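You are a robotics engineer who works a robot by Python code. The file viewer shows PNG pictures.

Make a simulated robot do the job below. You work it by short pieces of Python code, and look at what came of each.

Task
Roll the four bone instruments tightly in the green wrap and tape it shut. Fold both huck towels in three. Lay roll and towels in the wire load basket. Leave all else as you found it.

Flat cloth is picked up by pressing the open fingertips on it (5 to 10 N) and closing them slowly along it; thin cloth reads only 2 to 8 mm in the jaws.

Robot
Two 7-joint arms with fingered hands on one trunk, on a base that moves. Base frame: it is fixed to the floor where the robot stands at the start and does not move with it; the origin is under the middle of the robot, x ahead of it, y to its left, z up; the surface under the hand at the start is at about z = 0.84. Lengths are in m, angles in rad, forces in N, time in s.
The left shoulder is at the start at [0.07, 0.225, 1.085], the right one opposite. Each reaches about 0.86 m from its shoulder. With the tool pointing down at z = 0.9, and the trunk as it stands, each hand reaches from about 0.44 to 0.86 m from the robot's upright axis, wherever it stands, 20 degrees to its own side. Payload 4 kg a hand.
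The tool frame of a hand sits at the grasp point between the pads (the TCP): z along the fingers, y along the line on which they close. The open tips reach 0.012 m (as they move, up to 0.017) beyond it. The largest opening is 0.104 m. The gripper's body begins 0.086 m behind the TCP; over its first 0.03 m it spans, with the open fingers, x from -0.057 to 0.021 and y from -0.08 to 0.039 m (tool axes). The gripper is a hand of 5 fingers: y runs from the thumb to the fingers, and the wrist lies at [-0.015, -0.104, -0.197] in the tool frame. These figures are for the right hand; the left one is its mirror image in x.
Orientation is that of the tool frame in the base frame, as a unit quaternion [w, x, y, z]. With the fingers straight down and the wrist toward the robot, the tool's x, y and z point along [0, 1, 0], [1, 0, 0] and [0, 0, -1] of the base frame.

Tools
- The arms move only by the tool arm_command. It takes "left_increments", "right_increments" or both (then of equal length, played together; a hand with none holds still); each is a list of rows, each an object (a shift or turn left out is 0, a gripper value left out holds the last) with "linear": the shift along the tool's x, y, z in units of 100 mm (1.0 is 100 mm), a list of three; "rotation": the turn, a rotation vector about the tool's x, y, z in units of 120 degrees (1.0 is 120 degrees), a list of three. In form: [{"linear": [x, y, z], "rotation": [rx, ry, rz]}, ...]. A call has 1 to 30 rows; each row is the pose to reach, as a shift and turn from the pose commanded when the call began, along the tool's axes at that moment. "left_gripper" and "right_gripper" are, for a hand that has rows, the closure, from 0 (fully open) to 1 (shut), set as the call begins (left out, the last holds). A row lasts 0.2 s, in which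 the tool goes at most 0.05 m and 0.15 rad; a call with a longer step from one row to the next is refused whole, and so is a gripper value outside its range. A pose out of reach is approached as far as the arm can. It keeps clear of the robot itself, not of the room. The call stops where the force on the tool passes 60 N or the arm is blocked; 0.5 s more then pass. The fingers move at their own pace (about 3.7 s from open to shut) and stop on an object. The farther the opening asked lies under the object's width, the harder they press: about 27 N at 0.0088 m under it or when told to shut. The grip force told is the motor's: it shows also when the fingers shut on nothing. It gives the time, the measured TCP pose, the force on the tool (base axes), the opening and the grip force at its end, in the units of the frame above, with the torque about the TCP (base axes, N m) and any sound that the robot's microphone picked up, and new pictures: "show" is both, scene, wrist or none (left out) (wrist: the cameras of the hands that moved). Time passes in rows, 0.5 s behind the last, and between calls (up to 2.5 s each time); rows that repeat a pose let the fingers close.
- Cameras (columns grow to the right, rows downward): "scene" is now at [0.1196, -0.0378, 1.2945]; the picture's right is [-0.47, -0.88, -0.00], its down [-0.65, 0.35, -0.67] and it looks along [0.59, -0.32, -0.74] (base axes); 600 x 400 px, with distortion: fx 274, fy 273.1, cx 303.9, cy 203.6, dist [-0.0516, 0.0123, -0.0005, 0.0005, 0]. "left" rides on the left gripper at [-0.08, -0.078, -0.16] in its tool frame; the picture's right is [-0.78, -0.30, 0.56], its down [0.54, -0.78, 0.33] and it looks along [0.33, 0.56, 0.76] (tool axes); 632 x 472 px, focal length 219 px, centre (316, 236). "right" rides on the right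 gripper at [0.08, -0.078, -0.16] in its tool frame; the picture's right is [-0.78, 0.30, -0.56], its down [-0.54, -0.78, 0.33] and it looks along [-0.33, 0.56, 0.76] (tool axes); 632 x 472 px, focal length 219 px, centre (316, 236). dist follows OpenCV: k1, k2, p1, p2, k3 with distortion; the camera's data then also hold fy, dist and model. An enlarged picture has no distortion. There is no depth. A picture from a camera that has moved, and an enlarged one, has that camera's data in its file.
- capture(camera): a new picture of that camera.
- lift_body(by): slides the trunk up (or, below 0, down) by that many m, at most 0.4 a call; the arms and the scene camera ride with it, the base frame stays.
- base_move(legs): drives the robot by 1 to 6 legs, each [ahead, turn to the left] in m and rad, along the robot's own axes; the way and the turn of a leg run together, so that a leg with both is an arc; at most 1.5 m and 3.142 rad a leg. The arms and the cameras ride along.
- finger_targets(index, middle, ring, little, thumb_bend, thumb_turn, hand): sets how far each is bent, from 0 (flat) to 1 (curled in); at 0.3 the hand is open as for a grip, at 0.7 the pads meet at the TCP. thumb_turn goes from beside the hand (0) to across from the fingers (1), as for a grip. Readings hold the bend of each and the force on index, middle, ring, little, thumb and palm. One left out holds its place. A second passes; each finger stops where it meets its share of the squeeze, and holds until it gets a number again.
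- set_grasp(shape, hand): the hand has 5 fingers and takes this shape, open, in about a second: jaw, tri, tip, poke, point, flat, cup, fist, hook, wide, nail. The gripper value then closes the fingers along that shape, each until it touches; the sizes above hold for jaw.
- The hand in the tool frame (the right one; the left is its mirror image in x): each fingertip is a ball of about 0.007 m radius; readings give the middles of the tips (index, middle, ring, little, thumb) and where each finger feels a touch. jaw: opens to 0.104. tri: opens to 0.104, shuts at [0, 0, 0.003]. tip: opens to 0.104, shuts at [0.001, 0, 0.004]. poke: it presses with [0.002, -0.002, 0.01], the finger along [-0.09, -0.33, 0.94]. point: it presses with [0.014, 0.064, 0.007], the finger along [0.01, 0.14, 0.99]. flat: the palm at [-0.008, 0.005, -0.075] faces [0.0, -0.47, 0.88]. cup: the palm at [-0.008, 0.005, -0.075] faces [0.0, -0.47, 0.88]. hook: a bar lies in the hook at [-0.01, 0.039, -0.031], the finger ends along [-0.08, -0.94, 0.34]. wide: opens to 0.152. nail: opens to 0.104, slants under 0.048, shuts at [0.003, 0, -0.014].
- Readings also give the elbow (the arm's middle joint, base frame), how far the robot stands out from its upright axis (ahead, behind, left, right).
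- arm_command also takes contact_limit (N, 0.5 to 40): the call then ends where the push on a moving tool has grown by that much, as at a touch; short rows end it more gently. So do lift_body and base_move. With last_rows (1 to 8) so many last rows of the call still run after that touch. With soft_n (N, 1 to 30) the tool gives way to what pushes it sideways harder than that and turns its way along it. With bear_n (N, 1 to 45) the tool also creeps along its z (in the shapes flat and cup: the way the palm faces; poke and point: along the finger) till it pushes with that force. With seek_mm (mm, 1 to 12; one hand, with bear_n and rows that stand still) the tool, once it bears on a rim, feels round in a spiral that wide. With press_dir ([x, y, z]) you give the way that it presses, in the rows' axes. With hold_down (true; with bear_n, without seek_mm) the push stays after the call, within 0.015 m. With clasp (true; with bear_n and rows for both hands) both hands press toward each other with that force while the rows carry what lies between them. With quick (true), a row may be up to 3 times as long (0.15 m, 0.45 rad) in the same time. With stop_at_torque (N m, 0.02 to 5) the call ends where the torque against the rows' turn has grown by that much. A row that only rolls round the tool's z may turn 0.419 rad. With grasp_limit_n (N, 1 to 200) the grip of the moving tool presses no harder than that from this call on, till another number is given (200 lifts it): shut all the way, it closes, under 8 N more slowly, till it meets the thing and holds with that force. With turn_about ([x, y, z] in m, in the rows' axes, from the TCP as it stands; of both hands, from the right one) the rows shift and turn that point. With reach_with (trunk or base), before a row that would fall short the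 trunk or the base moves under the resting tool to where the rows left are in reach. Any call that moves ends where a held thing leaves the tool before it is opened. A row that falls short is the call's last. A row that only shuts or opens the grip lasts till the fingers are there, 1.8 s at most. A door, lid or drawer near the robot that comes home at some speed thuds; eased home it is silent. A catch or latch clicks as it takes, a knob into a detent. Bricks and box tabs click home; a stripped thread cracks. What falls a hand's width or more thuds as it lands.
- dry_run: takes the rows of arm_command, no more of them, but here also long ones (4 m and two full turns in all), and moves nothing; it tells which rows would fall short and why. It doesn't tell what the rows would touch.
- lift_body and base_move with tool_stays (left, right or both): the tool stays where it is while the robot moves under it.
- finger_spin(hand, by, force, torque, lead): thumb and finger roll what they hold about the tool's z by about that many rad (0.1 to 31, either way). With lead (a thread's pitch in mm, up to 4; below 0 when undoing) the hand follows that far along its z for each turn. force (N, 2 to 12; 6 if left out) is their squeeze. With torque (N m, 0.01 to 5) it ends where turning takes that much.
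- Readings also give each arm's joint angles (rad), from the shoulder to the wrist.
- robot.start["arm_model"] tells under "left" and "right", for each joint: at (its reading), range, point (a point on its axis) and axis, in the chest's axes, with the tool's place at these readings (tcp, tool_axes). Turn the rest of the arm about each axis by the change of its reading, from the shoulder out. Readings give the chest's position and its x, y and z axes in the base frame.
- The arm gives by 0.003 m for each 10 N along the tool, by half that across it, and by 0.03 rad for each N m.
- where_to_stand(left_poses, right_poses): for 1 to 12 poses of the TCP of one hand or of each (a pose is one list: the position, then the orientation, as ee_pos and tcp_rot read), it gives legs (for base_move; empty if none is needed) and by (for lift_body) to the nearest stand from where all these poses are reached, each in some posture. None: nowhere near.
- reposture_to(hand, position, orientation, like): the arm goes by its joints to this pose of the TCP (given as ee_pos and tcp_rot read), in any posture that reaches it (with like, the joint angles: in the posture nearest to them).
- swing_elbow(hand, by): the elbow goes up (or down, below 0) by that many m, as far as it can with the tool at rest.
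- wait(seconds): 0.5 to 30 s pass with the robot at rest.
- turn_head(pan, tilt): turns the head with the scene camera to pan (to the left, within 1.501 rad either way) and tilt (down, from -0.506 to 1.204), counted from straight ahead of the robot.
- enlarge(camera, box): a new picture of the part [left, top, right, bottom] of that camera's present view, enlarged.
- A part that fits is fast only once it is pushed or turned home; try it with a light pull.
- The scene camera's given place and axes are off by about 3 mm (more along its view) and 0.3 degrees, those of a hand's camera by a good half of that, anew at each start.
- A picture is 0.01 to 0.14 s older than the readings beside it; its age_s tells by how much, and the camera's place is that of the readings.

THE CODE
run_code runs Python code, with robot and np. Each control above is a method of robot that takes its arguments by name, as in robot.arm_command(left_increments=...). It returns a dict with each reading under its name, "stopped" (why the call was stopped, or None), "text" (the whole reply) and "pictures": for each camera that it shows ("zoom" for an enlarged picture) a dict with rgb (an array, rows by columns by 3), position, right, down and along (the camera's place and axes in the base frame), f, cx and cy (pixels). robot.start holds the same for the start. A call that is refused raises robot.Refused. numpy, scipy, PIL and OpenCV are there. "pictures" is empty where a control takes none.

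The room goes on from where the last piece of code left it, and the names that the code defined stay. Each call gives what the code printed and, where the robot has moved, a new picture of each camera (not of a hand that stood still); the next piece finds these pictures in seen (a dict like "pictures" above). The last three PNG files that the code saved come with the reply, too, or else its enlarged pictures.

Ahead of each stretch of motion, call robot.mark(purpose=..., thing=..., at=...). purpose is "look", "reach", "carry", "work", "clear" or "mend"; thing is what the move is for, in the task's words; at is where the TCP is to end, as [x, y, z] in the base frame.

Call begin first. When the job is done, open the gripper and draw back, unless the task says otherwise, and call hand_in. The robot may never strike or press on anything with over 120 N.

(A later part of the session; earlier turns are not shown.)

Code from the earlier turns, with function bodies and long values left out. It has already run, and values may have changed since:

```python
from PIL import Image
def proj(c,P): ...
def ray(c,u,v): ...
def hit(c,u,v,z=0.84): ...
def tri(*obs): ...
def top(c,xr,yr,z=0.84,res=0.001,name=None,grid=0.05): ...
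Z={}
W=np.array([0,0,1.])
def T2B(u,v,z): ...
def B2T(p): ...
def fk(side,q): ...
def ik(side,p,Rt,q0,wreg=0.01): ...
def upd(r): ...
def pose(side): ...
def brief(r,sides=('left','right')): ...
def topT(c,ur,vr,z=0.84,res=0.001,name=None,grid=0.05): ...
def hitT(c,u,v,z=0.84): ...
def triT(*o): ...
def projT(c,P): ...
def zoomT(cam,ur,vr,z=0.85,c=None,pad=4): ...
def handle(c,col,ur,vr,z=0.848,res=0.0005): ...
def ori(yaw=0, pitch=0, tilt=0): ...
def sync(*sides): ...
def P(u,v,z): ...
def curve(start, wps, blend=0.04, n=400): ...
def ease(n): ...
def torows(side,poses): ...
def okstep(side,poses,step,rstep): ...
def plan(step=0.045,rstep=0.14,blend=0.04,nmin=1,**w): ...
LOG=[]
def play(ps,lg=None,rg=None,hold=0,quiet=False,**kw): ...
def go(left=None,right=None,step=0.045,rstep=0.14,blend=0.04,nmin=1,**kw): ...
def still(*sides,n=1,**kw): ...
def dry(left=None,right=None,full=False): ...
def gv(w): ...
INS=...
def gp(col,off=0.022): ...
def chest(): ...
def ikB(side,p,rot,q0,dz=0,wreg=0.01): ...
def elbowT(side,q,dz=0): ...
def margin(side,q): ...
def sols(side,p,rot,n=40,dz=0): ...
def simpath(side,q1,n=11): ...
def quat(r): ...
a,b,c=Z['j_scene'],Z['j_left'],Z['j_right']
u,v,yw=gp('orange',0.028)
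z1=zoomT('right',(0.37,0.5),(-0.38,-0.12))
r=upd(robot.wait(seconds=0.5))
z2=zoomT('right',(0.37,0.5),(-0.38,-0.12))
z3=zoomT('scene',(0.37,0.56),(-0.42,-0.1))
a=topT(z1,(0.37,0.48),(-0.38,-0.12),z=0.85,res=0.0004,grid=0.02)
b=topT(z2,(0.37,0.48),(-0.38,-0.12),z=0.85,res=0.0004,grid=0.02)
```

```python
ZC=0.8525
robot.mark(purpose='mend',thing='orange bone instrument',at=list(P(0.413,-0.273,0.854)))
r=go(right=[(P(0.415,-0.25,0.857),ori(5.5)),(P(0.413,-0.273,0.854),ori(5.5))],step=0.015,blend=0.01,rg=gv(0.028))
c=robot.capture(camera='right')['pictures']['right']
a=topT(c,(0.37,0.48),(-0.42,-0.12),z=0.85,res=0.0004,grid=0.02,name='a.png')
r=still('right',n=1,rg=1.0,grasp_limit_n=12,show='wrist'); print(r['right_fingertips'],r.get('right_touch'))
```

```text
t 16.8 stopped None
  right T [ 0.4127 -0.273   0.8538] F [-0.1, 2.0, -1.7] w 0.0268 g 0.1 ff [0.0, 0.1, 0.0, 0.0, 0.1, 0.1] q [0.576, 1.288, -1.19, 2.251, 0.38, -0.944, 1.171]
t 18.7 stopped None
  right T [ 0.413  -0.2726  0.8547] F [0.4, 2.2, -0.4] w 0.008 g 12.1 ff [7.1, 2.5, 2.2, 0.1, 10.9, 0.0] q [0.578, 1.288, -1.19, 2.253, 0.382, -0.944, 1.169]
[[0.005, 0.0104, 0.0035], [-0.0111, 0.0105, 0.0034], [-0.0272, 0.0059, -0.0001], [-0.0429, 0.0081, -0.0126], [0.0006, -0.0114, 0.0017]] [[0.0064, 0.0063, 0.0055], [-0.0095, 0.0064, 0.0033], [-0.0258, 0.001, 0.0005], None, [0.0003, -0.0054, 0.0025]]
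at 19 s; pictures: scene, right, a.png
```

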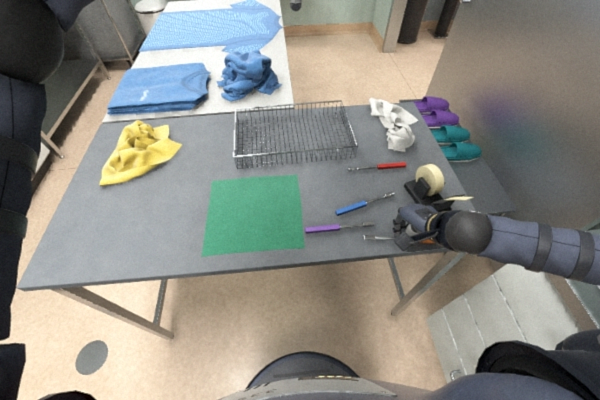

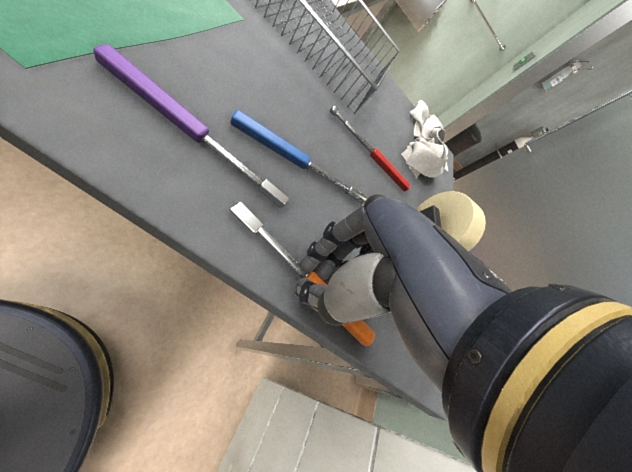

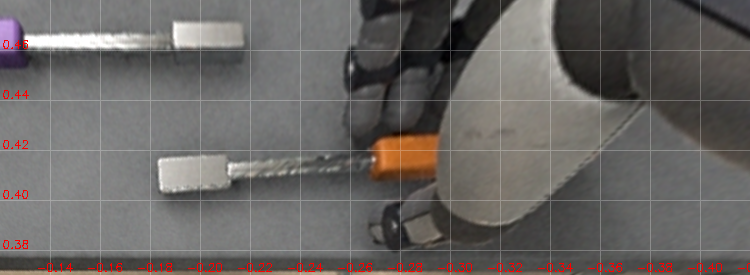

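```python
robot.mark(purpose='carry',thing='orange bone instrument',at=list(P(0.502,0.075,0.857)))
r=go(right=[(P(0.413,-0.273,0.90),ori(5.5)),(P(0.50,0.03,0.90),ori(12)),(P(0.502,0.075,0.872),ori(12))],step=0.04,show='wrist')
print(r['right_fingertips'])
def views(ur,vr,z,cams=('scene','left','right'),res=0.0005,grid=0.02,raw=False):
    for cam in cams:
        try: zz=zoomT(cam,ur,vr,z=z)
        except Exception as e: print(cam,e); continue
        Z[cam]=zz
        if raw: Image.fromarray(zz['rgb']).save('v_%s.png'%cam)
        else: topT(zz,ur,vr,z=z,res=res,name='v_%s.png'%cam,grid=grid)
views((0.40,0.60),(-0.06,0.22),0.868)
```

```text
t 20.0 stopped stopped in row 4 (right hand): the held thing left the tool; the commanded pose is now the measured one
  right T [ 0.4293 -0.2122  0.9004] F [-1.5, 0.8, -0.1] w 0.0 g 12.3 ff [0.0, 0.0, 0.0, 0.1, 0.1, 0.1] q [0.695, 1.108, -1.136, 2.318, 0.483, -1.222, 1.124]
[[0.0064, 0.0049, 0.0037], [-0.0113, 0.0064, 0.0045], [-0.0271, 0.0043, 0.0003], [-0.0407, 0.0065, -0.0114], [-0.0008, -0.005, 0.0025]]
at 20 s; pictures: scene, right, v_scene.png, v_left.png, v_right.png
```

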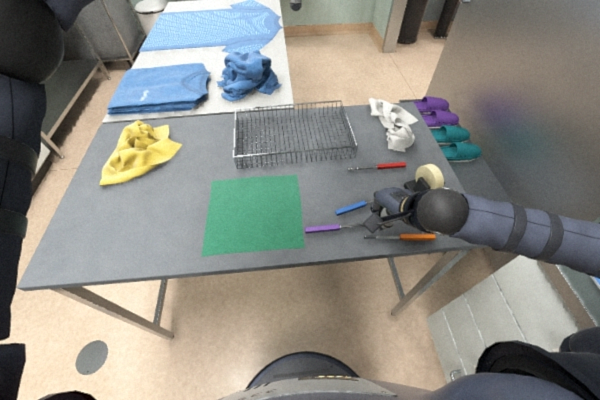

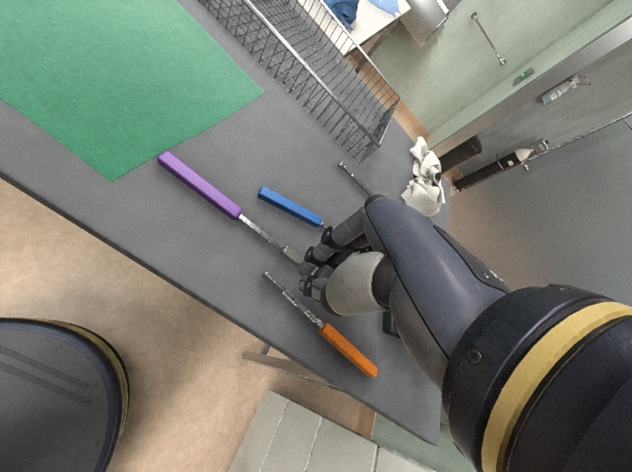

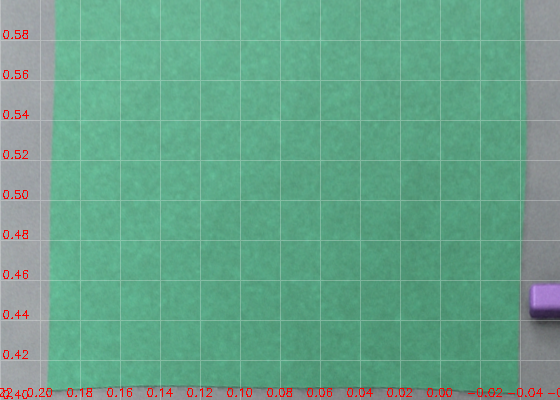

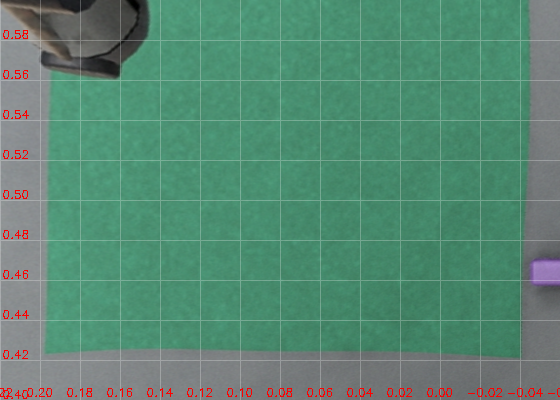

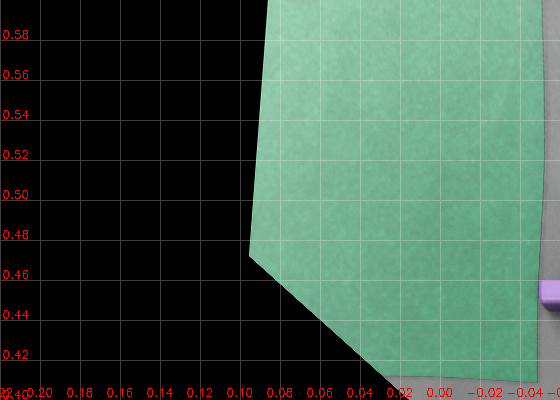

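```python
print(LOG[-1][-600:])
views((0.37,0.50),(-0.40,-0.14),0.848,raw=True)
a=[topT(Z[k],(0.37,0.48),(-0.40,-0.14),z=0.848,res=0.0004,grid=0.02) for k in ('scene','right')]
Image.fromarray(np.vstack(a)).save('v_left.png')
for k in ('scene','right'): print(handle(Z[k],'orange',(0.385,0.47),(-0.40,-0.2),z=0.846))
```

```text
4], [-0.0008, -0.005, 0.0025]]
right_joint angles: [0.695, 1.108, -1.136, 2.318, 0.483, -1.222, 1.124]
right_elbow: [0.04, -0.542, 1.115]
right joints allow a turn about the tool's z of: [0.873, -4.014]
trunk travel left (down, up): [-0.73, 0.21]
robot x, y, heading: [-0.0006, 0.0019, -0.265]
stands out: [0.68, 0.27, 0.31, 0.58]
chest position: [-0.0009, -0.0005, 1.2354]
chest axes: [[0.9646, -0.2638, 0.0007], [0.2638, 0.9646, 0.0006], [-0.0008, -0.0004, 1.0]]
head pan, tilt: [-0.101, 0.948]
stopped in row 4 (right hand): the held thing left the tool; the commanded pose is now the measured one
(array([ 0.4142, -0.3193]), np.float64(5.686164079289997), array([0.0179, 0.0888]))
(array([ 0.4142, -0.319 ]), np.float64(5.779421089172676), array([0.0167, 0.092 ]))
at 20 s; pictures: v_scene.png, v_right.png, v_left.png
```

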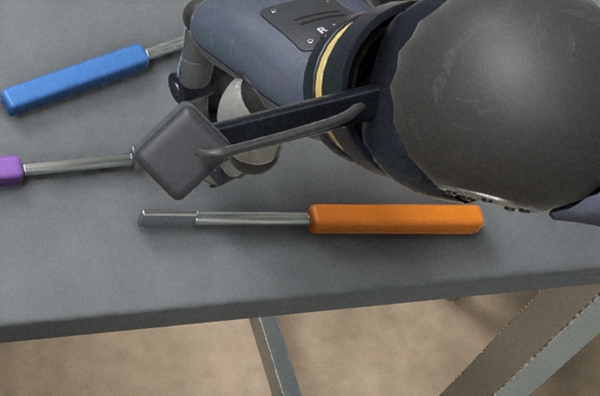

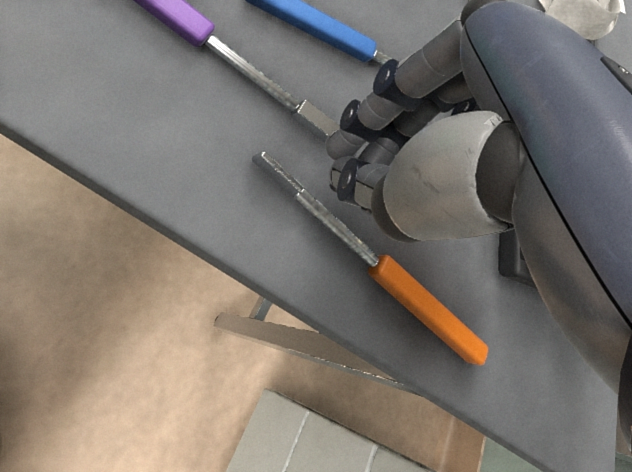

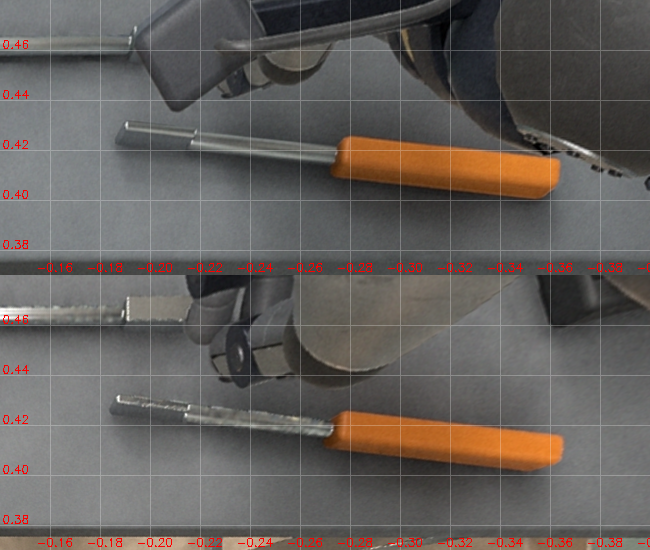

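```python
INS['orange']=(0.4142,-0.319,5.7,-1)
u,v,yw=gp('orange',0.030)
robot.mark(purpose='mend',thing='orange bone instrument',at=list(P(u,v,0.845)))
r=upd(robot.set_grasp(shape='nail',hand='right')); sync('right')
r=go(right=[(P(u,v,0.895),ori(yw)),(P(u,v,0.872),ori(yw))],step=0.008,blend=0.02,rg=gv(0.024),show='wrist'); print(r['right_fingertips'],r['right_bend'])
views((0.37,0.50),(-0.40,-0.14),0.848,raw=True,cams=('left','right'))
topT(Z['right'],(0.37,0.48),(-0.40,-0.14),z=0.848,res=0.0004,grid=0.02,name='a.png');
```

```text
t 24.5 stopped None
  right T [ 0.4175 -0.2891  0.8719] F [-0.7, 1.6, -0.6] w 0.0248 g 0.1 ff [0.0, 0.1, 0.0, 0.0, 0.1, 0.0] q [0.555, 1.288, -1.11, 2.288, 0.389, -1.107, 1.316]
[[0.0018, 0.0202, -0.0138], [-0.0097, -0.0038, -0.0478], [-0.0245, -0.0065, -0.056], [-0.036, -0.0081, -0.0617], [0.0015, -0.0203, -0.0155]] [0.71, 0.93, 0.95, 0.96, 0.5, 1.0]
at 24 s; pictures: scene, right, v_left.png, v_right.png, a.png
```

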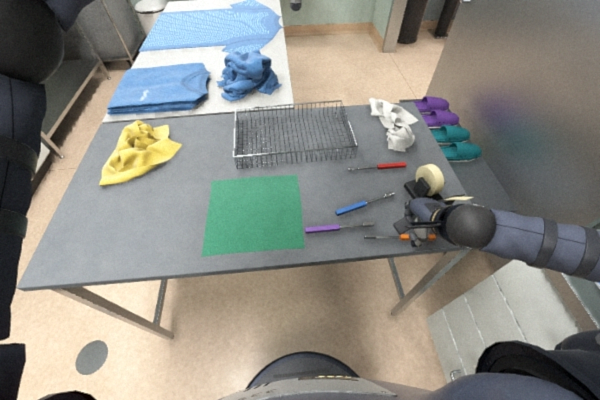

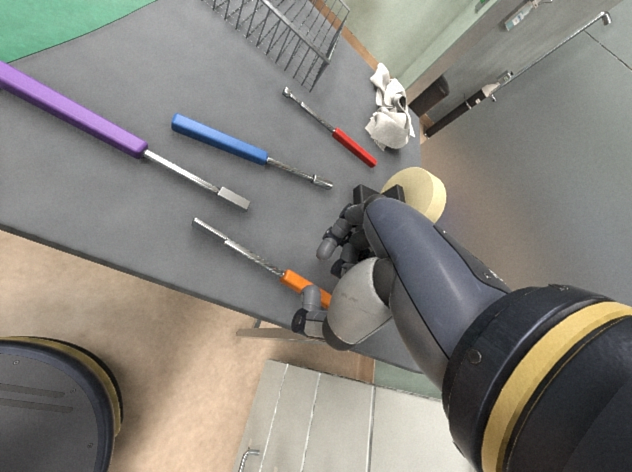

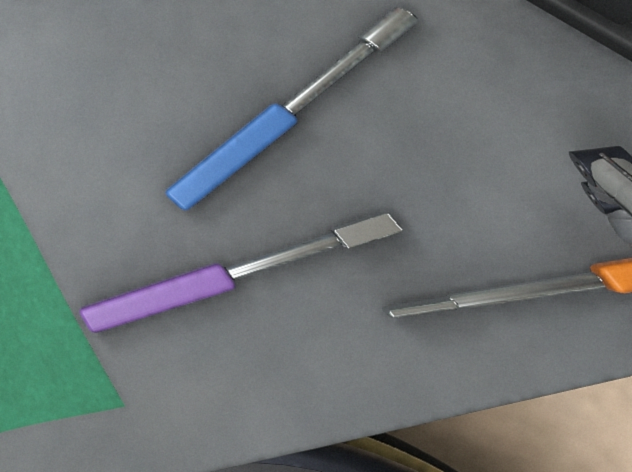

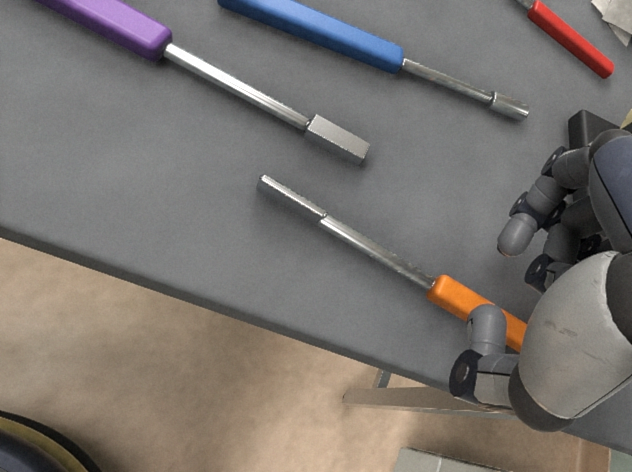

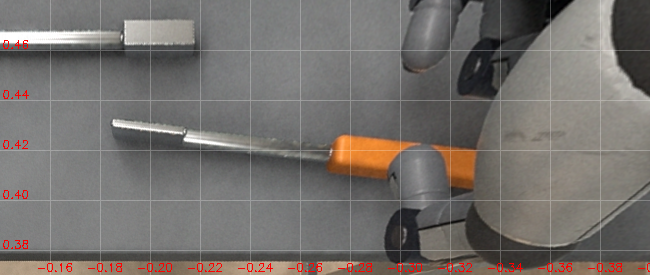

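```python
r=go(right=[(P(u,v,0.839),ori(yw))],step=0.012)
r=still('right',n=4,bear_n=3); print(r['right_fingertips'],r.get('right_touch'))
r=still('right',n=1,bear_n=3,rg=1.0,grasp_limit_n=8); print(r['right_fingertips'],r.get('right_touch'))
robot.mark(purpose='carry',thing='orange bone instrument',at=list(P(0.502,0.072,0.838)))
r=go(right=[(P(u,v,0.865),ori(yw))],step=0.009,show='wrist'); print(r['right_fingertips'],r.get('right_touch'))
views((0.37,0.50),(-0.40,-0.14),0.86,raw=True,cams=('scene','right'))
```

```text
t 25.5 stopped None
  right T [ 0.4176 -0.2883  0.8391] F [-2.5, -0.8, 1.6] w 0.0248 g 0.1 ff [0.0, 0.0, 0.0, 0.0, 0.0, 0.0] q [0.499, 1.243, -1.136, 2.22, 0.3, -1.061, 1.344]
t 26.6 stopped None
  right T [ 0.4171 -0.2894  0.8354] F [-2.5, -0.9, 0.0] w 0.0248 g 0.1 ff [0.1, 0.0, 0.1, 0.0, 0.0, 0.1] q [0.492, 1.239, -1.138, 2.213, 0.288, -1.054, 1.349]
[[0.0018, 0.0202, -0.0138], [-0.0097, -0.0038, -0.0478], [-0.0245, -0.0065, -0.056], [-0.036, -0.0081, -0.0617], [0.0015, -0.0203, -0.0155]] None
t 28.7 stopped None
  right T [ 0.4174 -0.2892  0.8346] F [-1.8, -0.9, 4.0] w 0.0068 g 7.9 ff [9.2, 0.1, 0.0, 0.1, 9.0, 0.0] q [0.489, 1.237, -1.138, 2.21, 0.281, -1.051, 1.351]
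[[0.003, 0.0096, -0.0126], [-0.0092, -0.0022, -0.0555], [-0.0255, -0.006, -0.0639], [-0.0358, -0.0066, -0.0688], [0.0012, -0.013, -0.0151]] [[0.0008, 0.0045, -0.0101], None, None, None, [0.0009, -0.0079, -0.0117]]
t 30.1 stopped None
  right T [ 0.4169 -0.2893  0.8635] F [-1.0, 0.6, -2.4] w 0.0064 g 7.9 ff [7.2, 0.1, 0.0, 0.1, 7.3, 0.0] q [0.529, 1.272, -1.105, 2.274, 0.361, -1.11, 1.318]
[[0.0028, 0.0093, -0.0126], [-0.0097, -0.0034, -0.0588], [-0.0253, -0.0044, -0.0667], [-0.0372, -0.0042, -0.0699], [0.0031, -0.0131, -0.0157]] [[0.0021, 0.0042, -0.0111], None, None, None, [0.0015, -0.0083, -0.0124]]
at 30 s; pictures: scene, right, v_scene.png, v_right.png
```

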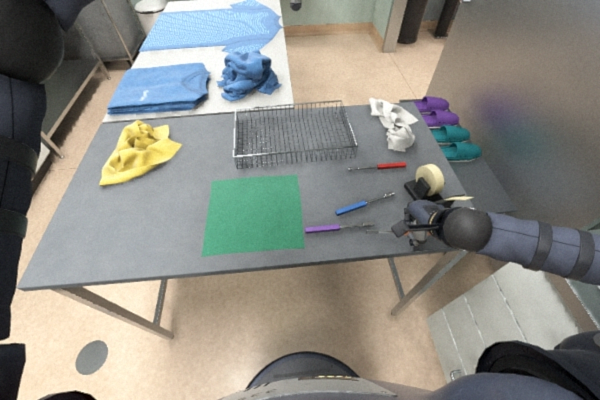

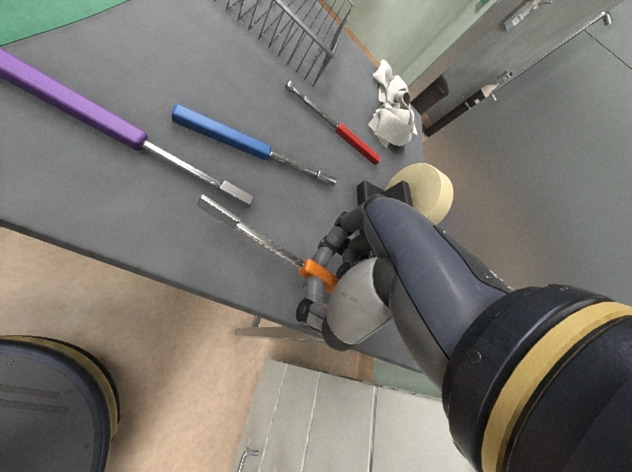

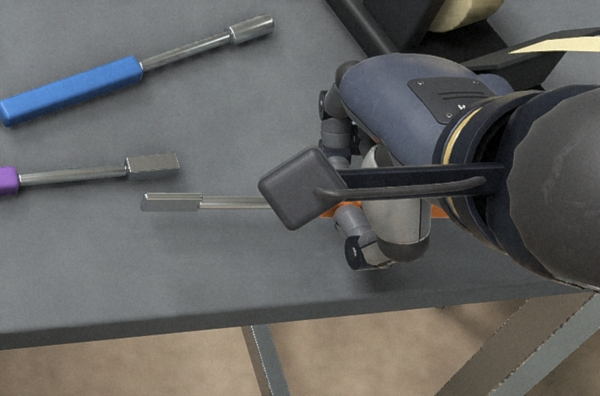

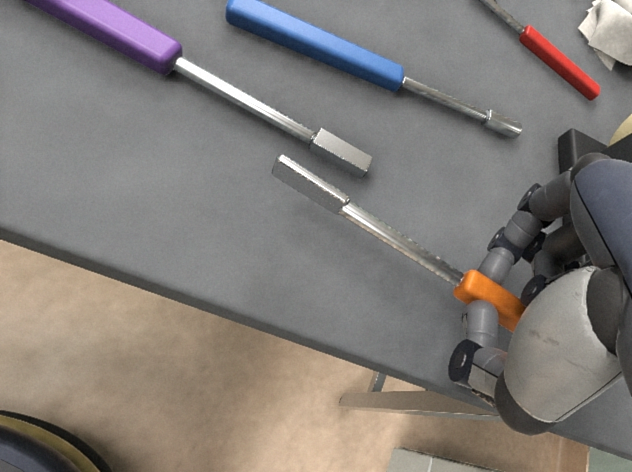

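```python
a,c=Z['scene'],Z['right']
print('tip',triT((a,142,202),(c,277,163)),'headbase',triT((a,200,201),(c,343,207)),'neck',triT((a,322,210),(c,460,284)))
r=go(right=[(P(u,v,0.885),ori(yw)),(P(0.50,0.03,0.885),ori(0)),(P(0.502,0.070,0.86),ori(0))],step=0.035,show='wrist')
print(r['right_fingertips'])
views((0.42,0.58),(-0.04,0.22),0.872,raw=True)
```

```text
tip (array([ 0.4252, -0.1857,  0.8798]), array([0.0008, 0.0008])) headbase (array([ 0.4192, -0.2125,  0.8853]), array([0.0002, 0.0002])) neck (array([ 0.4564, -0.3148,  0.7904]), array([0.0013, 0.0013]))
t 33.2 stopped None
  right T [0.502  0.0707 0.8565] F [-2.4, -0.6, -0.9] w 0.006 g 7.8 ff [7.4, 0.0, 0.0, 0.0, 7.4, 0.0] q [0.833, 0.105, -1.306, 1.627, 0.209, -1.581, 1.302]
[[0.0042, 0.009, -0.0135], [-0.0097, -0.0034, -0.0588], [-0.0251, -0.0033, -0.0648], [-0.0372, -0.0042, -0.0699], [0.0025, -0.013, -0.0156]]
at 33 s; pictures: scene, right, v_scene.png, v_left.png, v_right.png
```

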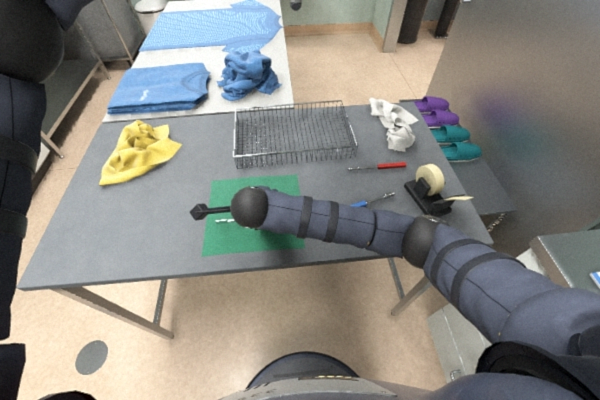

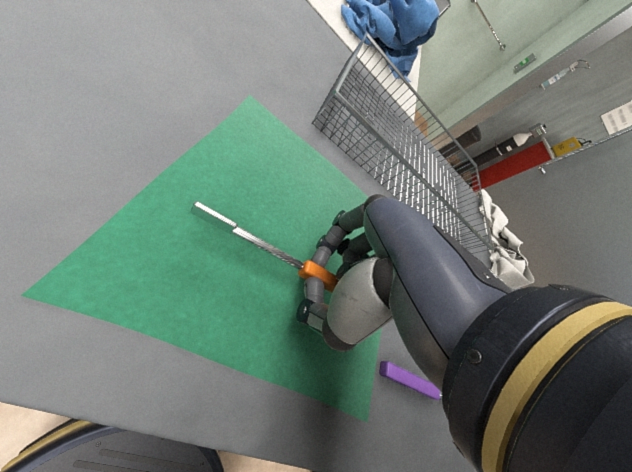

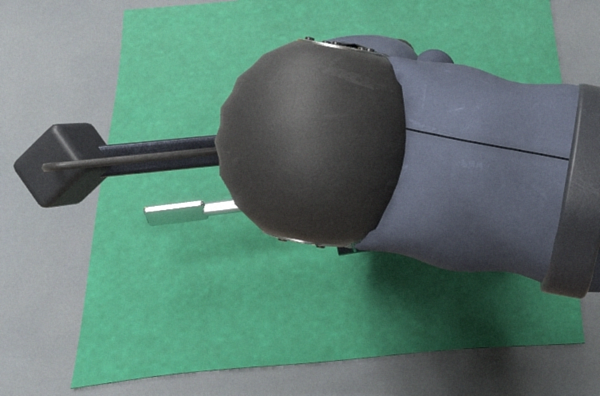

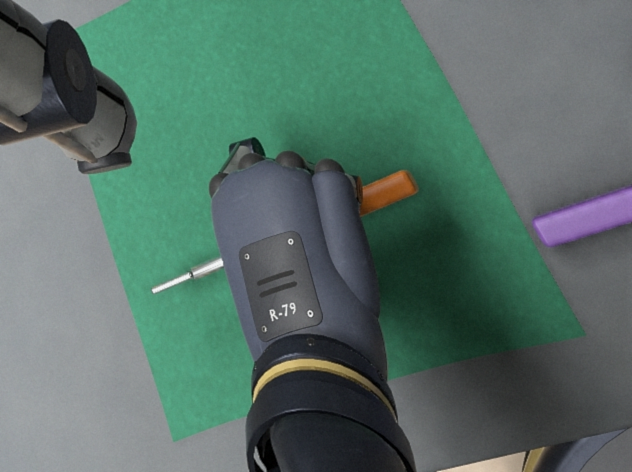

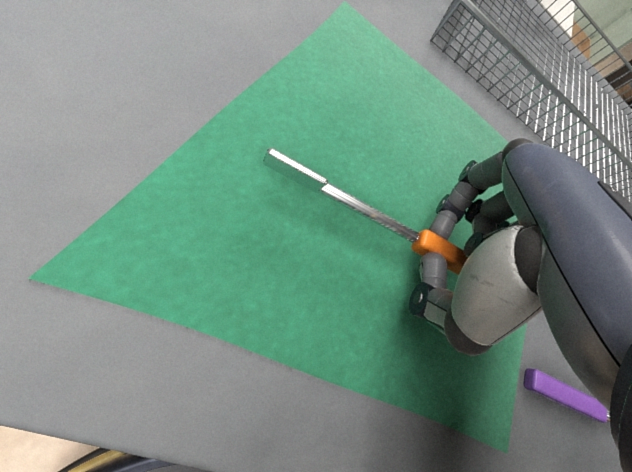

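```python
a,b,c=Z['scene'],Z['left'],Z['right']
print('tip top',triT((a,145,208),(b,153,291),(c,271,150)))
print('head base top',triT((a,203,202),(b,190,274),(c,326,181)))
print('butt',hitT(b,414,181,0.873))
print('corners NL',triT((a,72,388),(b,174,441),(c,30,279)),'NR',triT((a,584,343),(b,584,334),(c,508,452)))
print('NL',hitT(b,174,441,0.841),hitT(c,30,279,0.841),'NR',hitT(b,584,334,0.841),hitT(c,508,452,0.841),'FL',hitT(c,346,3,0.841))
```

```text
tip top (array([0.495 , 0.172 , 0.8767]), array([0.0035, 0.001 , 0.0029]))
head base top (array([0.4972, 0.1449, 0.8742]), array([0.0039, 0.0017, 0.0028]))
butt [ 0.5027 -0.0018  0.873 ]
corners NL (array([0.4191, 0.21  , 0.8412]), array([0.0041, 0.0012, 0.003 ])) NR (array([ 0.4175, -0.0382,  0.8404]), array([0.0021, 0.0019, 0.001 ]))
NL [0.4188 0.2113 0.841 ] [0.4197 0.2132 0.841 ] NR [ 0.4171 -0.0364  0.841 ] [ 0.4185 -0.0373  0.841 ] FL [0.6626 0.2088 0.841 ]
at 33 s; pictures: none, as the robot has not moved
```

```python
sync('right')
r=go(right=[(P(0.504,0.072,0.8375),ori(-2.5))],step=0.007)
robot.mark(purpose='clear',thing='orange bone instrument',at=list(P(0.504,0.072,0.87)))
r=still('right',n=1,rg=gv(0.024))
u,v,yw=gp('purple',0.030)
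robot.mark(purpose='reach',thing='purple bone instrument',at=list(P(u,v,0.835)))
r=go(right=[(P(0.504,0.072,0.885),ori(-2.5)),(P(u,v,0.885),ori(yw)),(P(u,v,0.862),ori(yw))],step=0.04,show='wrist')
views((0.40,0.58),(-0.24,0.22),0.85)
for k in ('scene','left','right'): print(handle(Z[k],'orange',(0.45,0.56),(-0.04,0.2),z=0.85))
```

```text
t 34.2 stopped None
  right T [0.5035 0.072  0.838 ] F [-0.2, 0.2, 0.3] w 0.006 g 7.9 ff [7.4, 0.0, 0.0, 0.0, 7.4, 0.0] q [0.806, 0.087, -1.314, 1.574, 0.176, -1.559, 1.333]
t 35.7 stopped None
  right T [0.5037 0.0721 0.8379] F [-0.4, 0.9, 1.4] w 0.024 g 0.0 ff [0.0, 0.1, 0.0, 0.1, 0.0, 0.0] q [0.806, 0.087, -1.314, 1.574, 0.175, -1.557, 1.333]
t 37.7 stopped None
  right T [ 0.4637 -0.1178  0.8615] F [-2.4, 0.6, 0.0] w 0.024 g 0.1 ff [0.0, 0.0, 0.0, 0.0, 0.1, 0.0] q [0.686, 0.693, -1.183, 2.108, 0.288, -1.463, 1.229]
(array([0.4992, 0.0413]), np.float64(0.8339250248347179), array([0.0173, 0.086 ]))
(array([0.5012, 0.0452]), np.float64(1.1276193110924069), array([0.0128, 0.0875]))
(array([0.5028, 0.0472]), np.float64(1.8790302522166316), array([0.0178, 0.0894]))
at 38 s; pictures: scene, right, v_scene.png, v_left.png, v_right.png
```

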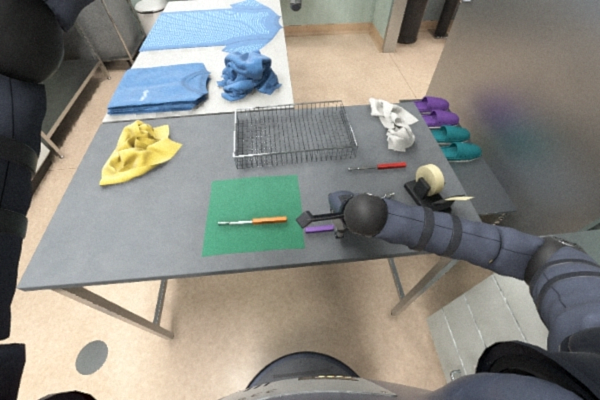

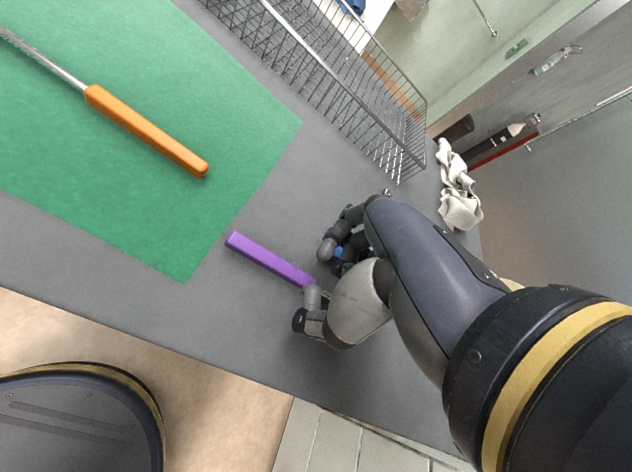

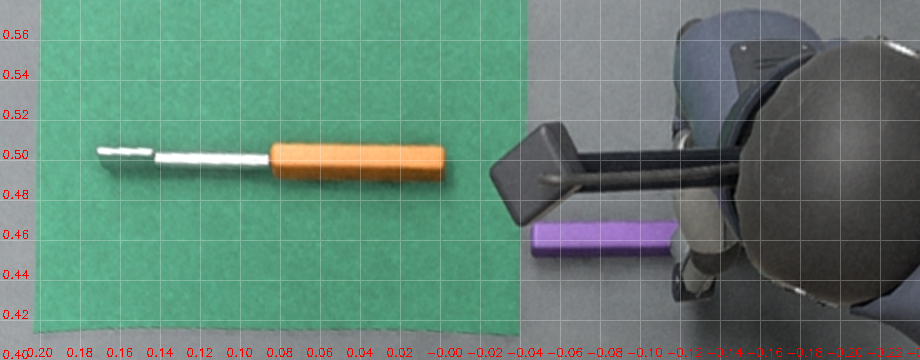

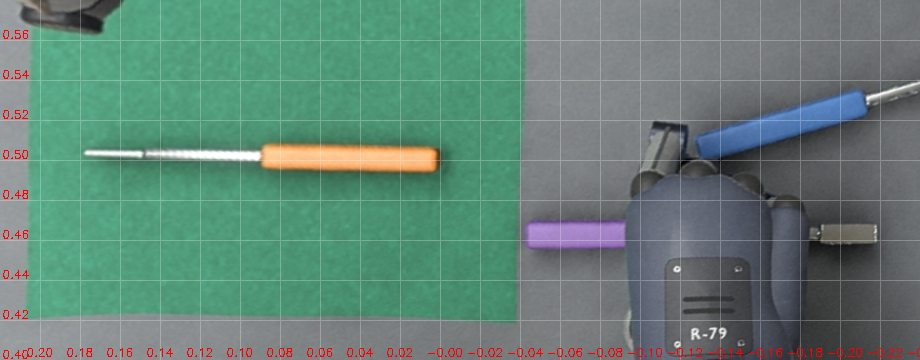

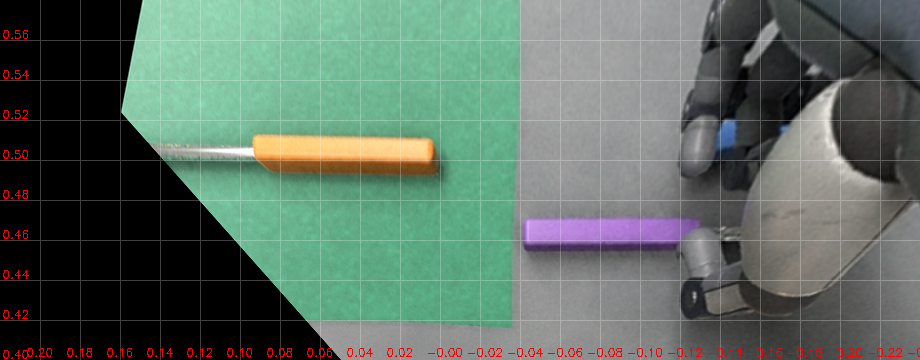

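```python
def at(pt,w,rot): return (np.asarray(w)-rot.apply(pt),rot)
HC=np.array([0.002,-0.002,-0.0114])
def nailpick(u,v,yw,pitch=0):
    ro=ori(yw,pitch)
    go(right=[(P(u,v,0.838),ro)],step=0.012,quiet=True)
    still('right',n=3,bear_n=3,quiet=True)
    r=still('right',n=1,bear_n=3,rg=1.0,grasp_limit_n=8); print(r['right_fingertips'][0],r['right_fingertips'][4],r.get('right_touch'))
    return r
u,v,yw=0.4635,-0.116,0
r=nailpick(u,v,yw)
robot.mark(purpose='carry',thing='purple bone instrument',at=list(P(0.516,0.103,0.842)))
tg=at(HC,P(0.517,0.104,0.872),ori(0,-15))
r=go(right=[(P(u,v,0.855),ori(yw))],step=0.009,quiet=True)
r=go(right=[(P(u+0.01,v+0.01,0.882),ori(yw)),(tg[0]+P(0,-0.04,0.02),ori(0,-15)),tg],step=0.035,show='wrist'); print(r['right_fingertips'])
views((0.44,0.58),(-0.04,0.22),0.865,raw=True)
```

```text
t 41.6 stopped None
  right T [ 0.4639 -0.1165  0.8347] F [-1.6, 1.4, 3.3] w 0.0104 g 8.4 ff [8.2, 0.1, 0.1, 0.0, 8.5, 0.0] q [0.66, 0.682, -1.222, 2.053, 0.237, -1.398, 1.251]
[0.0034, 0.0112, -0.0147] [0.0027, -0.0143, -0.0157] [[-0.0003, 0.0059, -0.0094], None, None, None, [0.0014, -0.0081, -0.0131]]
t 44.9 stopped None
  right T [0.5169 0.1018 0.8587] F [-2.9, -0.4, -1.5] w 0.01 g 8.1 ff [7.1, 0.1, 0.1, 0.1, 6.8, 0.1] q [0.944, -0.035, -1.237, 1.325, 0.513, -1.562, 1.178]
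[[0.0034, 0.0112, -0.0147], [-0.0078, -0.0024, -0.059], [-0.0252, -0.0043, -0.0658], [-0.0367, -0.0054, -0.0713], [0.0032, -0.014, -0.0155]]
at 45 s; pictures: scene, right, v_scene.png, v_left.png, v_right.png
```

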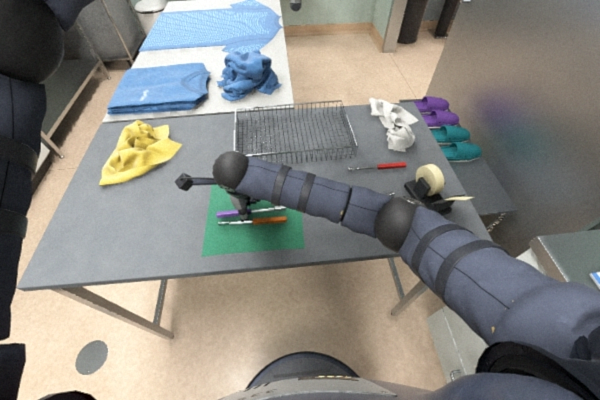

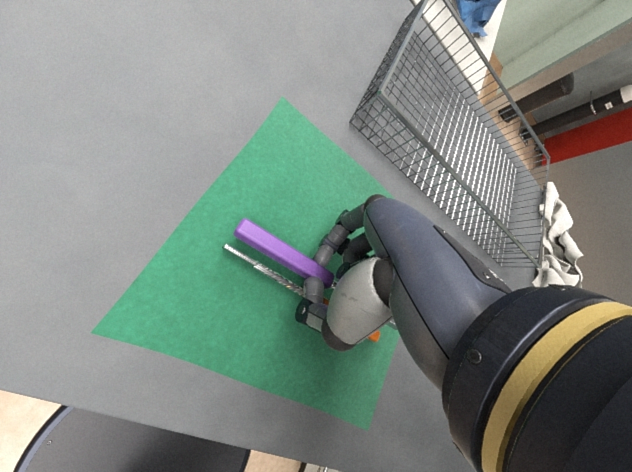

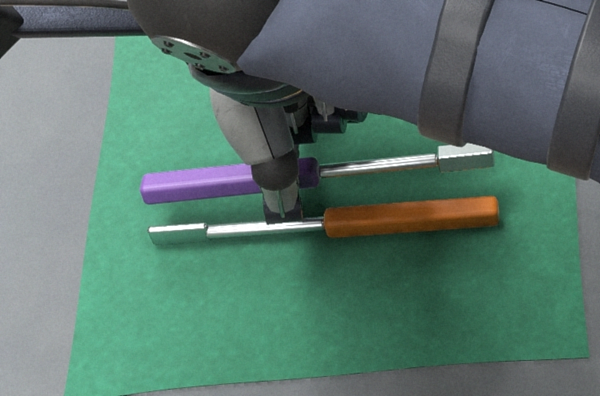

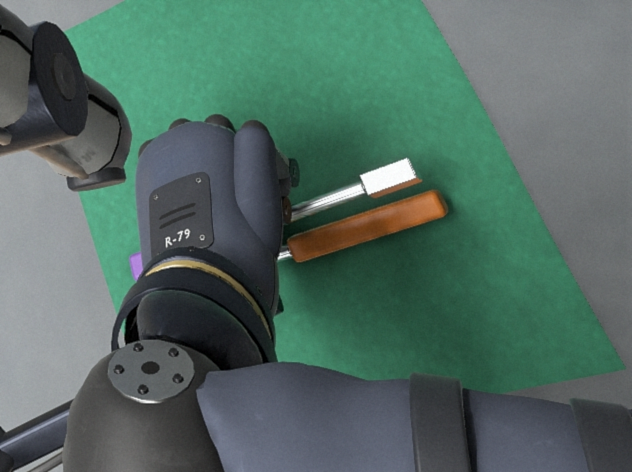

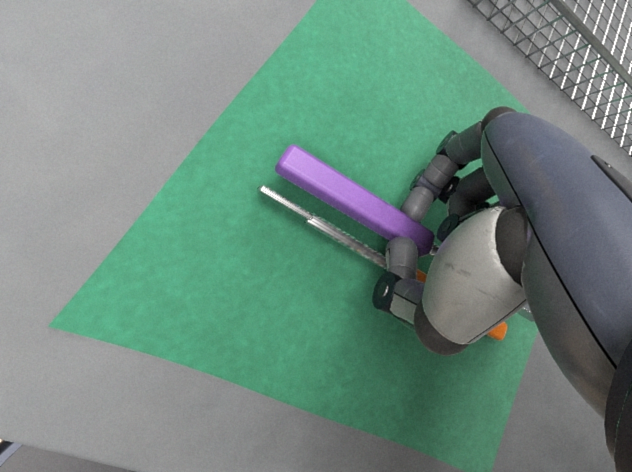

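```python
a,b,c=Z['scene'],Z['left'],Z['right']
print('butt',triT((a,143,188),(c,283,162)),'tip',triT((a,492,152),(b,413,168)),'headbase',triT((a,440,155),(b,365,185)))
print('orange butt',triT((a,496,205),(b,442,200)),'orange tip',triT((a,150,229),(c,262,187)))
print(hitT(b,413,168,0.876),hitT(b,365,185,0.876),hitT(b,290,212,0.875),hitT(c,283,162,0.872))
```

```text
butt (array([0.5205, 0.1735, 0.8619]), array([0.0016, 0.0016])) tip (array([ 0.518 , -0.0005,  0.8737]), array([0.0019, 0.0019])) headbase (array([0.5182, 0.0256, 0.8749]), array([0.0022, 0.0022]))
orange butt (array([ 0.5004, -0.0009,  0.8517]), array([0.0011, 0.0011])) orange tip (array([0.5078, 0.1741, 0.8435]), array([0.002, 0.002]))
[0.5185 0.0009 0.876 ] [0.5188 0.0276 0.876 ] [0.519  0.0717 0.875 ] [0.5174 0.1753 0.872 ]
at 45 s; pictures: none, as the robot has not moved
```

```python
tg=at(HC,P(0.5145,0.104,0.853),ori(0,-15))
r=go(right=[tg],step=0.007)
robot.mark(purpose='clear',thing='purple bone instrument',at=list(tg[0]+0.04*W))
r=still('right',n=1,rg=gv(0.024))
u,v,yw=gp('blue',0.029)
robot.mark(purpose='reach',thing='blue bone instrument',at=list(P(u,v,0.835)))
r=go(right=[(tg[0]+0.045*W,tg[1]),(P(u,v,0.888),ori(yw)),(P(u,v,0.862),ori(yw))],step=0.04,show='wrist')
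views((0.44,0.60),(-0.32,0.22),0.85,res=0.0005)
```

```text
t 45.9 stopped None
  right T [0.5141 0.1017 0.8401] F [-0.1, 0.3, 0.2] w 0.01 g 7.9 ff [7.4, 0.0, 0.1, 0.1, 8.3, 0.1] q [0.96, -0.021, -1.312, 1.306, 0.548, -1.501, 1.223]
t 47.4 stopped None
  right T [0.5141 0.1019 0.8401] F [-0.5, 0.1, 0.0] w 0.024 g 0.0 ff [0.0, 0.1, 0.0, 0.0, 0.0, 0.0] q [0.96, -0.023, -1.312, 1.306, 0.548, -1.503, 1.223]
t 50.0 stopped None
  right T [ 0.5259 -0.1992  0.8606] F [-2.2, 0.3, 2.0] w 0.0244 g 0.0 ff [0.0, 0.0, 0.0, 0.1, 0.0, 0.0] q [0.805, 0.923, -1.18, 1.915, 0.632, -0.991, 0.794]
at 50 s; pictures: scene, right, v_scene.png, v_left.png, v_right.png
```

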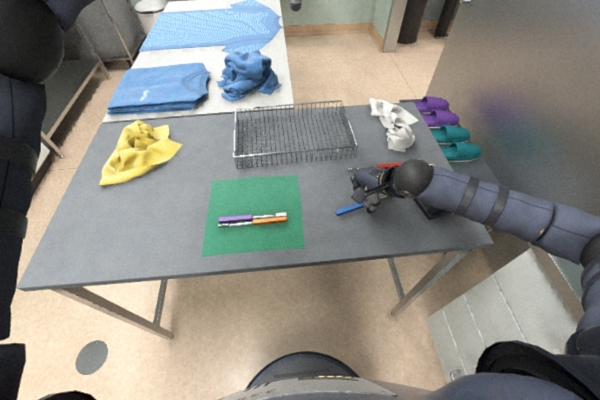

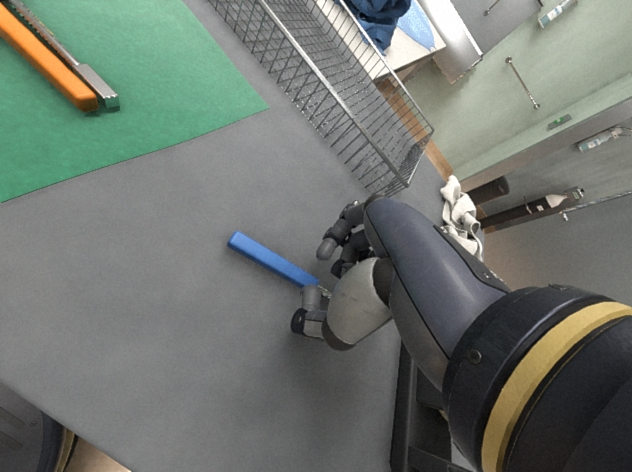

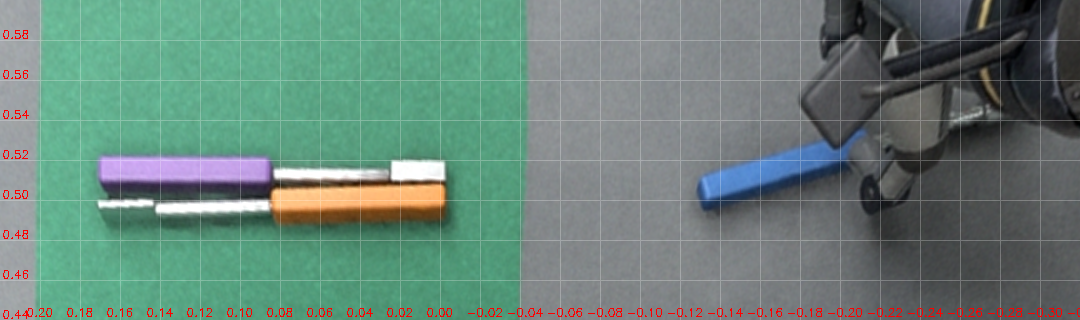

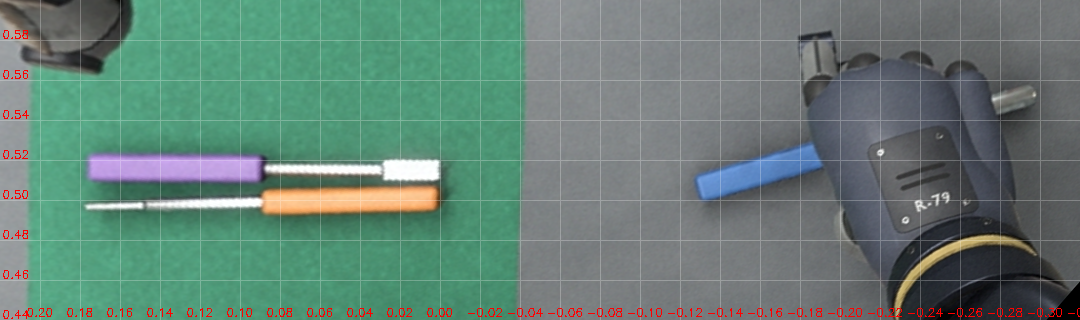

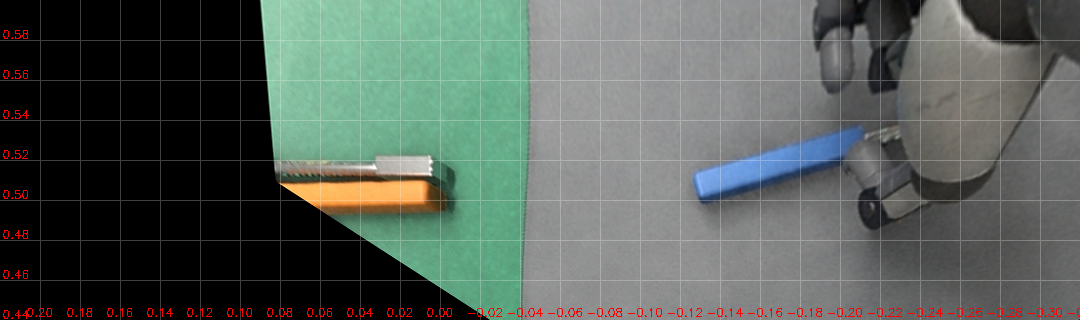

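```python
u,v,yw=gp('blue',0.029); u+=0.0005
r=nailpick(u,v,yw)
robot.mark(purpose='carry',thing='blue bone instrument',at=list(P(0.504,0.103,0.85)))
tg=at(HC,P(0.503,0.105,0.876),ori(0,0))
r=go(right=[(P(u,v,0.855),ori(yw))],step=0.009,quiet=True)
r=go(right=[(P(u,v+0.02,0.885),ori(yw)),(tg[0]+P(0,-0.04,0.02),ori(0,0)),tg],step=0.035,show='wrist'); print(r['right_fingertips'])
views((0.44,0.58),(-0.04,0.22),0.865,raw=True)
```

```text
t 53.5 stopped None
  right T [ 0.5272 -0.1992  0.8355] F [-0.8, -0.4, 2.3] w 0.0088 g 7.9 ff [8.3, 0.1, 0.0, 0.0, 8.0, 0.0] q [0.791, 0.906, -1.222, 1.864, 0.59, -0.935, 0.815]
[0.0034, 0.0108, -0.0133] [0.0035, -0.0135, -0.0151] [[0.0009, 0.0061, -0.0101], None, None, None, [0.0005, -0.008, -0.0115]]
t 57.4 stopped None
  right T [0.5039 0.1031 0.8616] F [-1.5, -1.7, -1.6] w 0.0084 g 8.0 ff [8.1, 0.0, 0.0, 0.0, 8.1, 0.1] q [0.876, 0.016, -1.337, 1.538, 0.227, -1.578, 1.326]
[[0.0034, 0.0108, -0.0133], [-0.0081, -0.0025, -0.0589], [-0.0257, -0.0037, -0.0659], [-0.0377, -0.0063, -0.0704], [0.0035, -0.0135, -0.0151]]
at 57 s; pictures: scene, right, v_scene.png, v_left.png, v_right.png
```

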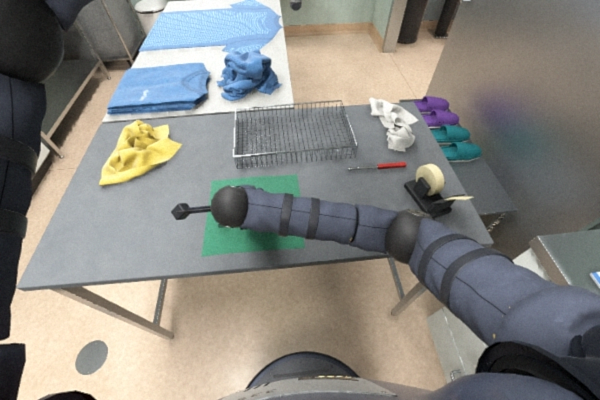

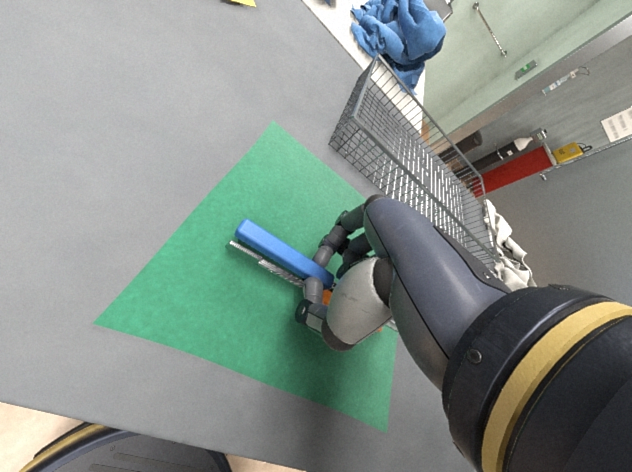

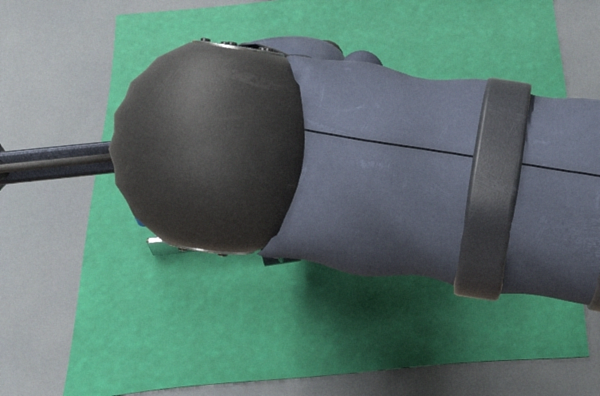

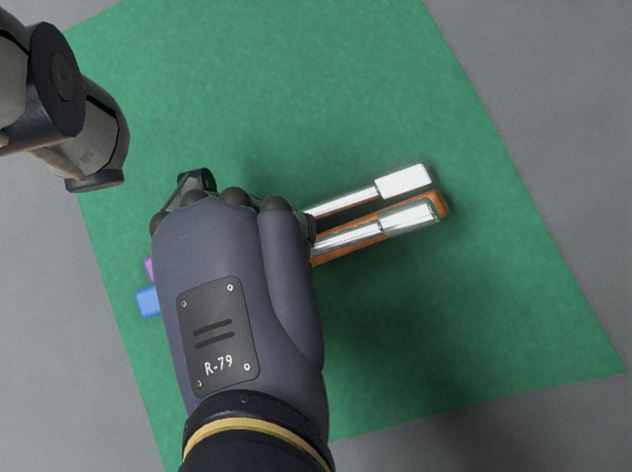

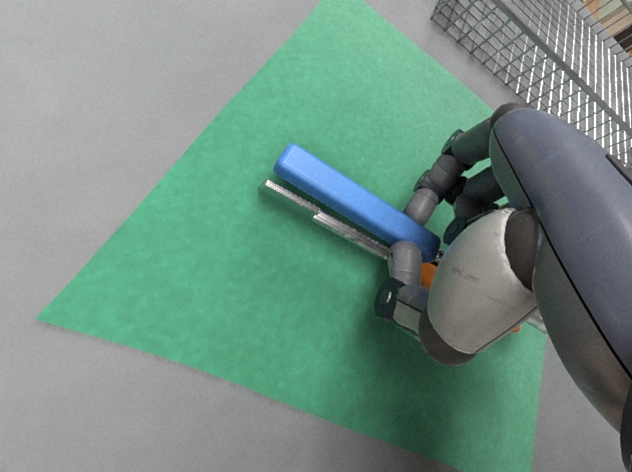

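```python
a,b,c=Z['scene'],Z['left'],Z['right']
bt=triT((b,137,298),(c,287,153)); tp=hitT(b,435,209,0.879)
print('butt top',bt,'tip',tp,hitT(b,137,298,0.881))
# dispenser roll position, for clearance at the red instrument
ts,tr=Z['tape_s'],Z['tape_r']
print('roll left face centre',triT((ts,205,150),(tr,345,128)))
print('top of roll', triT((ts,237,78),(tr,398,128)))
```

```text
butt top (array([0.5065, 0.1761, 0.8732]), array([0.0001, 0.0001])) tip [ 0.5001 -0.      0.879 ] [0.5067 0.1721 0.881 ]
roll left face centre (array([ 0.5432, -0.3658,  0.9035]), array([0.0005, 0.0005]))
top of roll (array([ 0.5463, -0.376 ,  0.9366]), array([0.0041, 0.0041]))
at 57 s; pictures: none, as the robot has not moved
```

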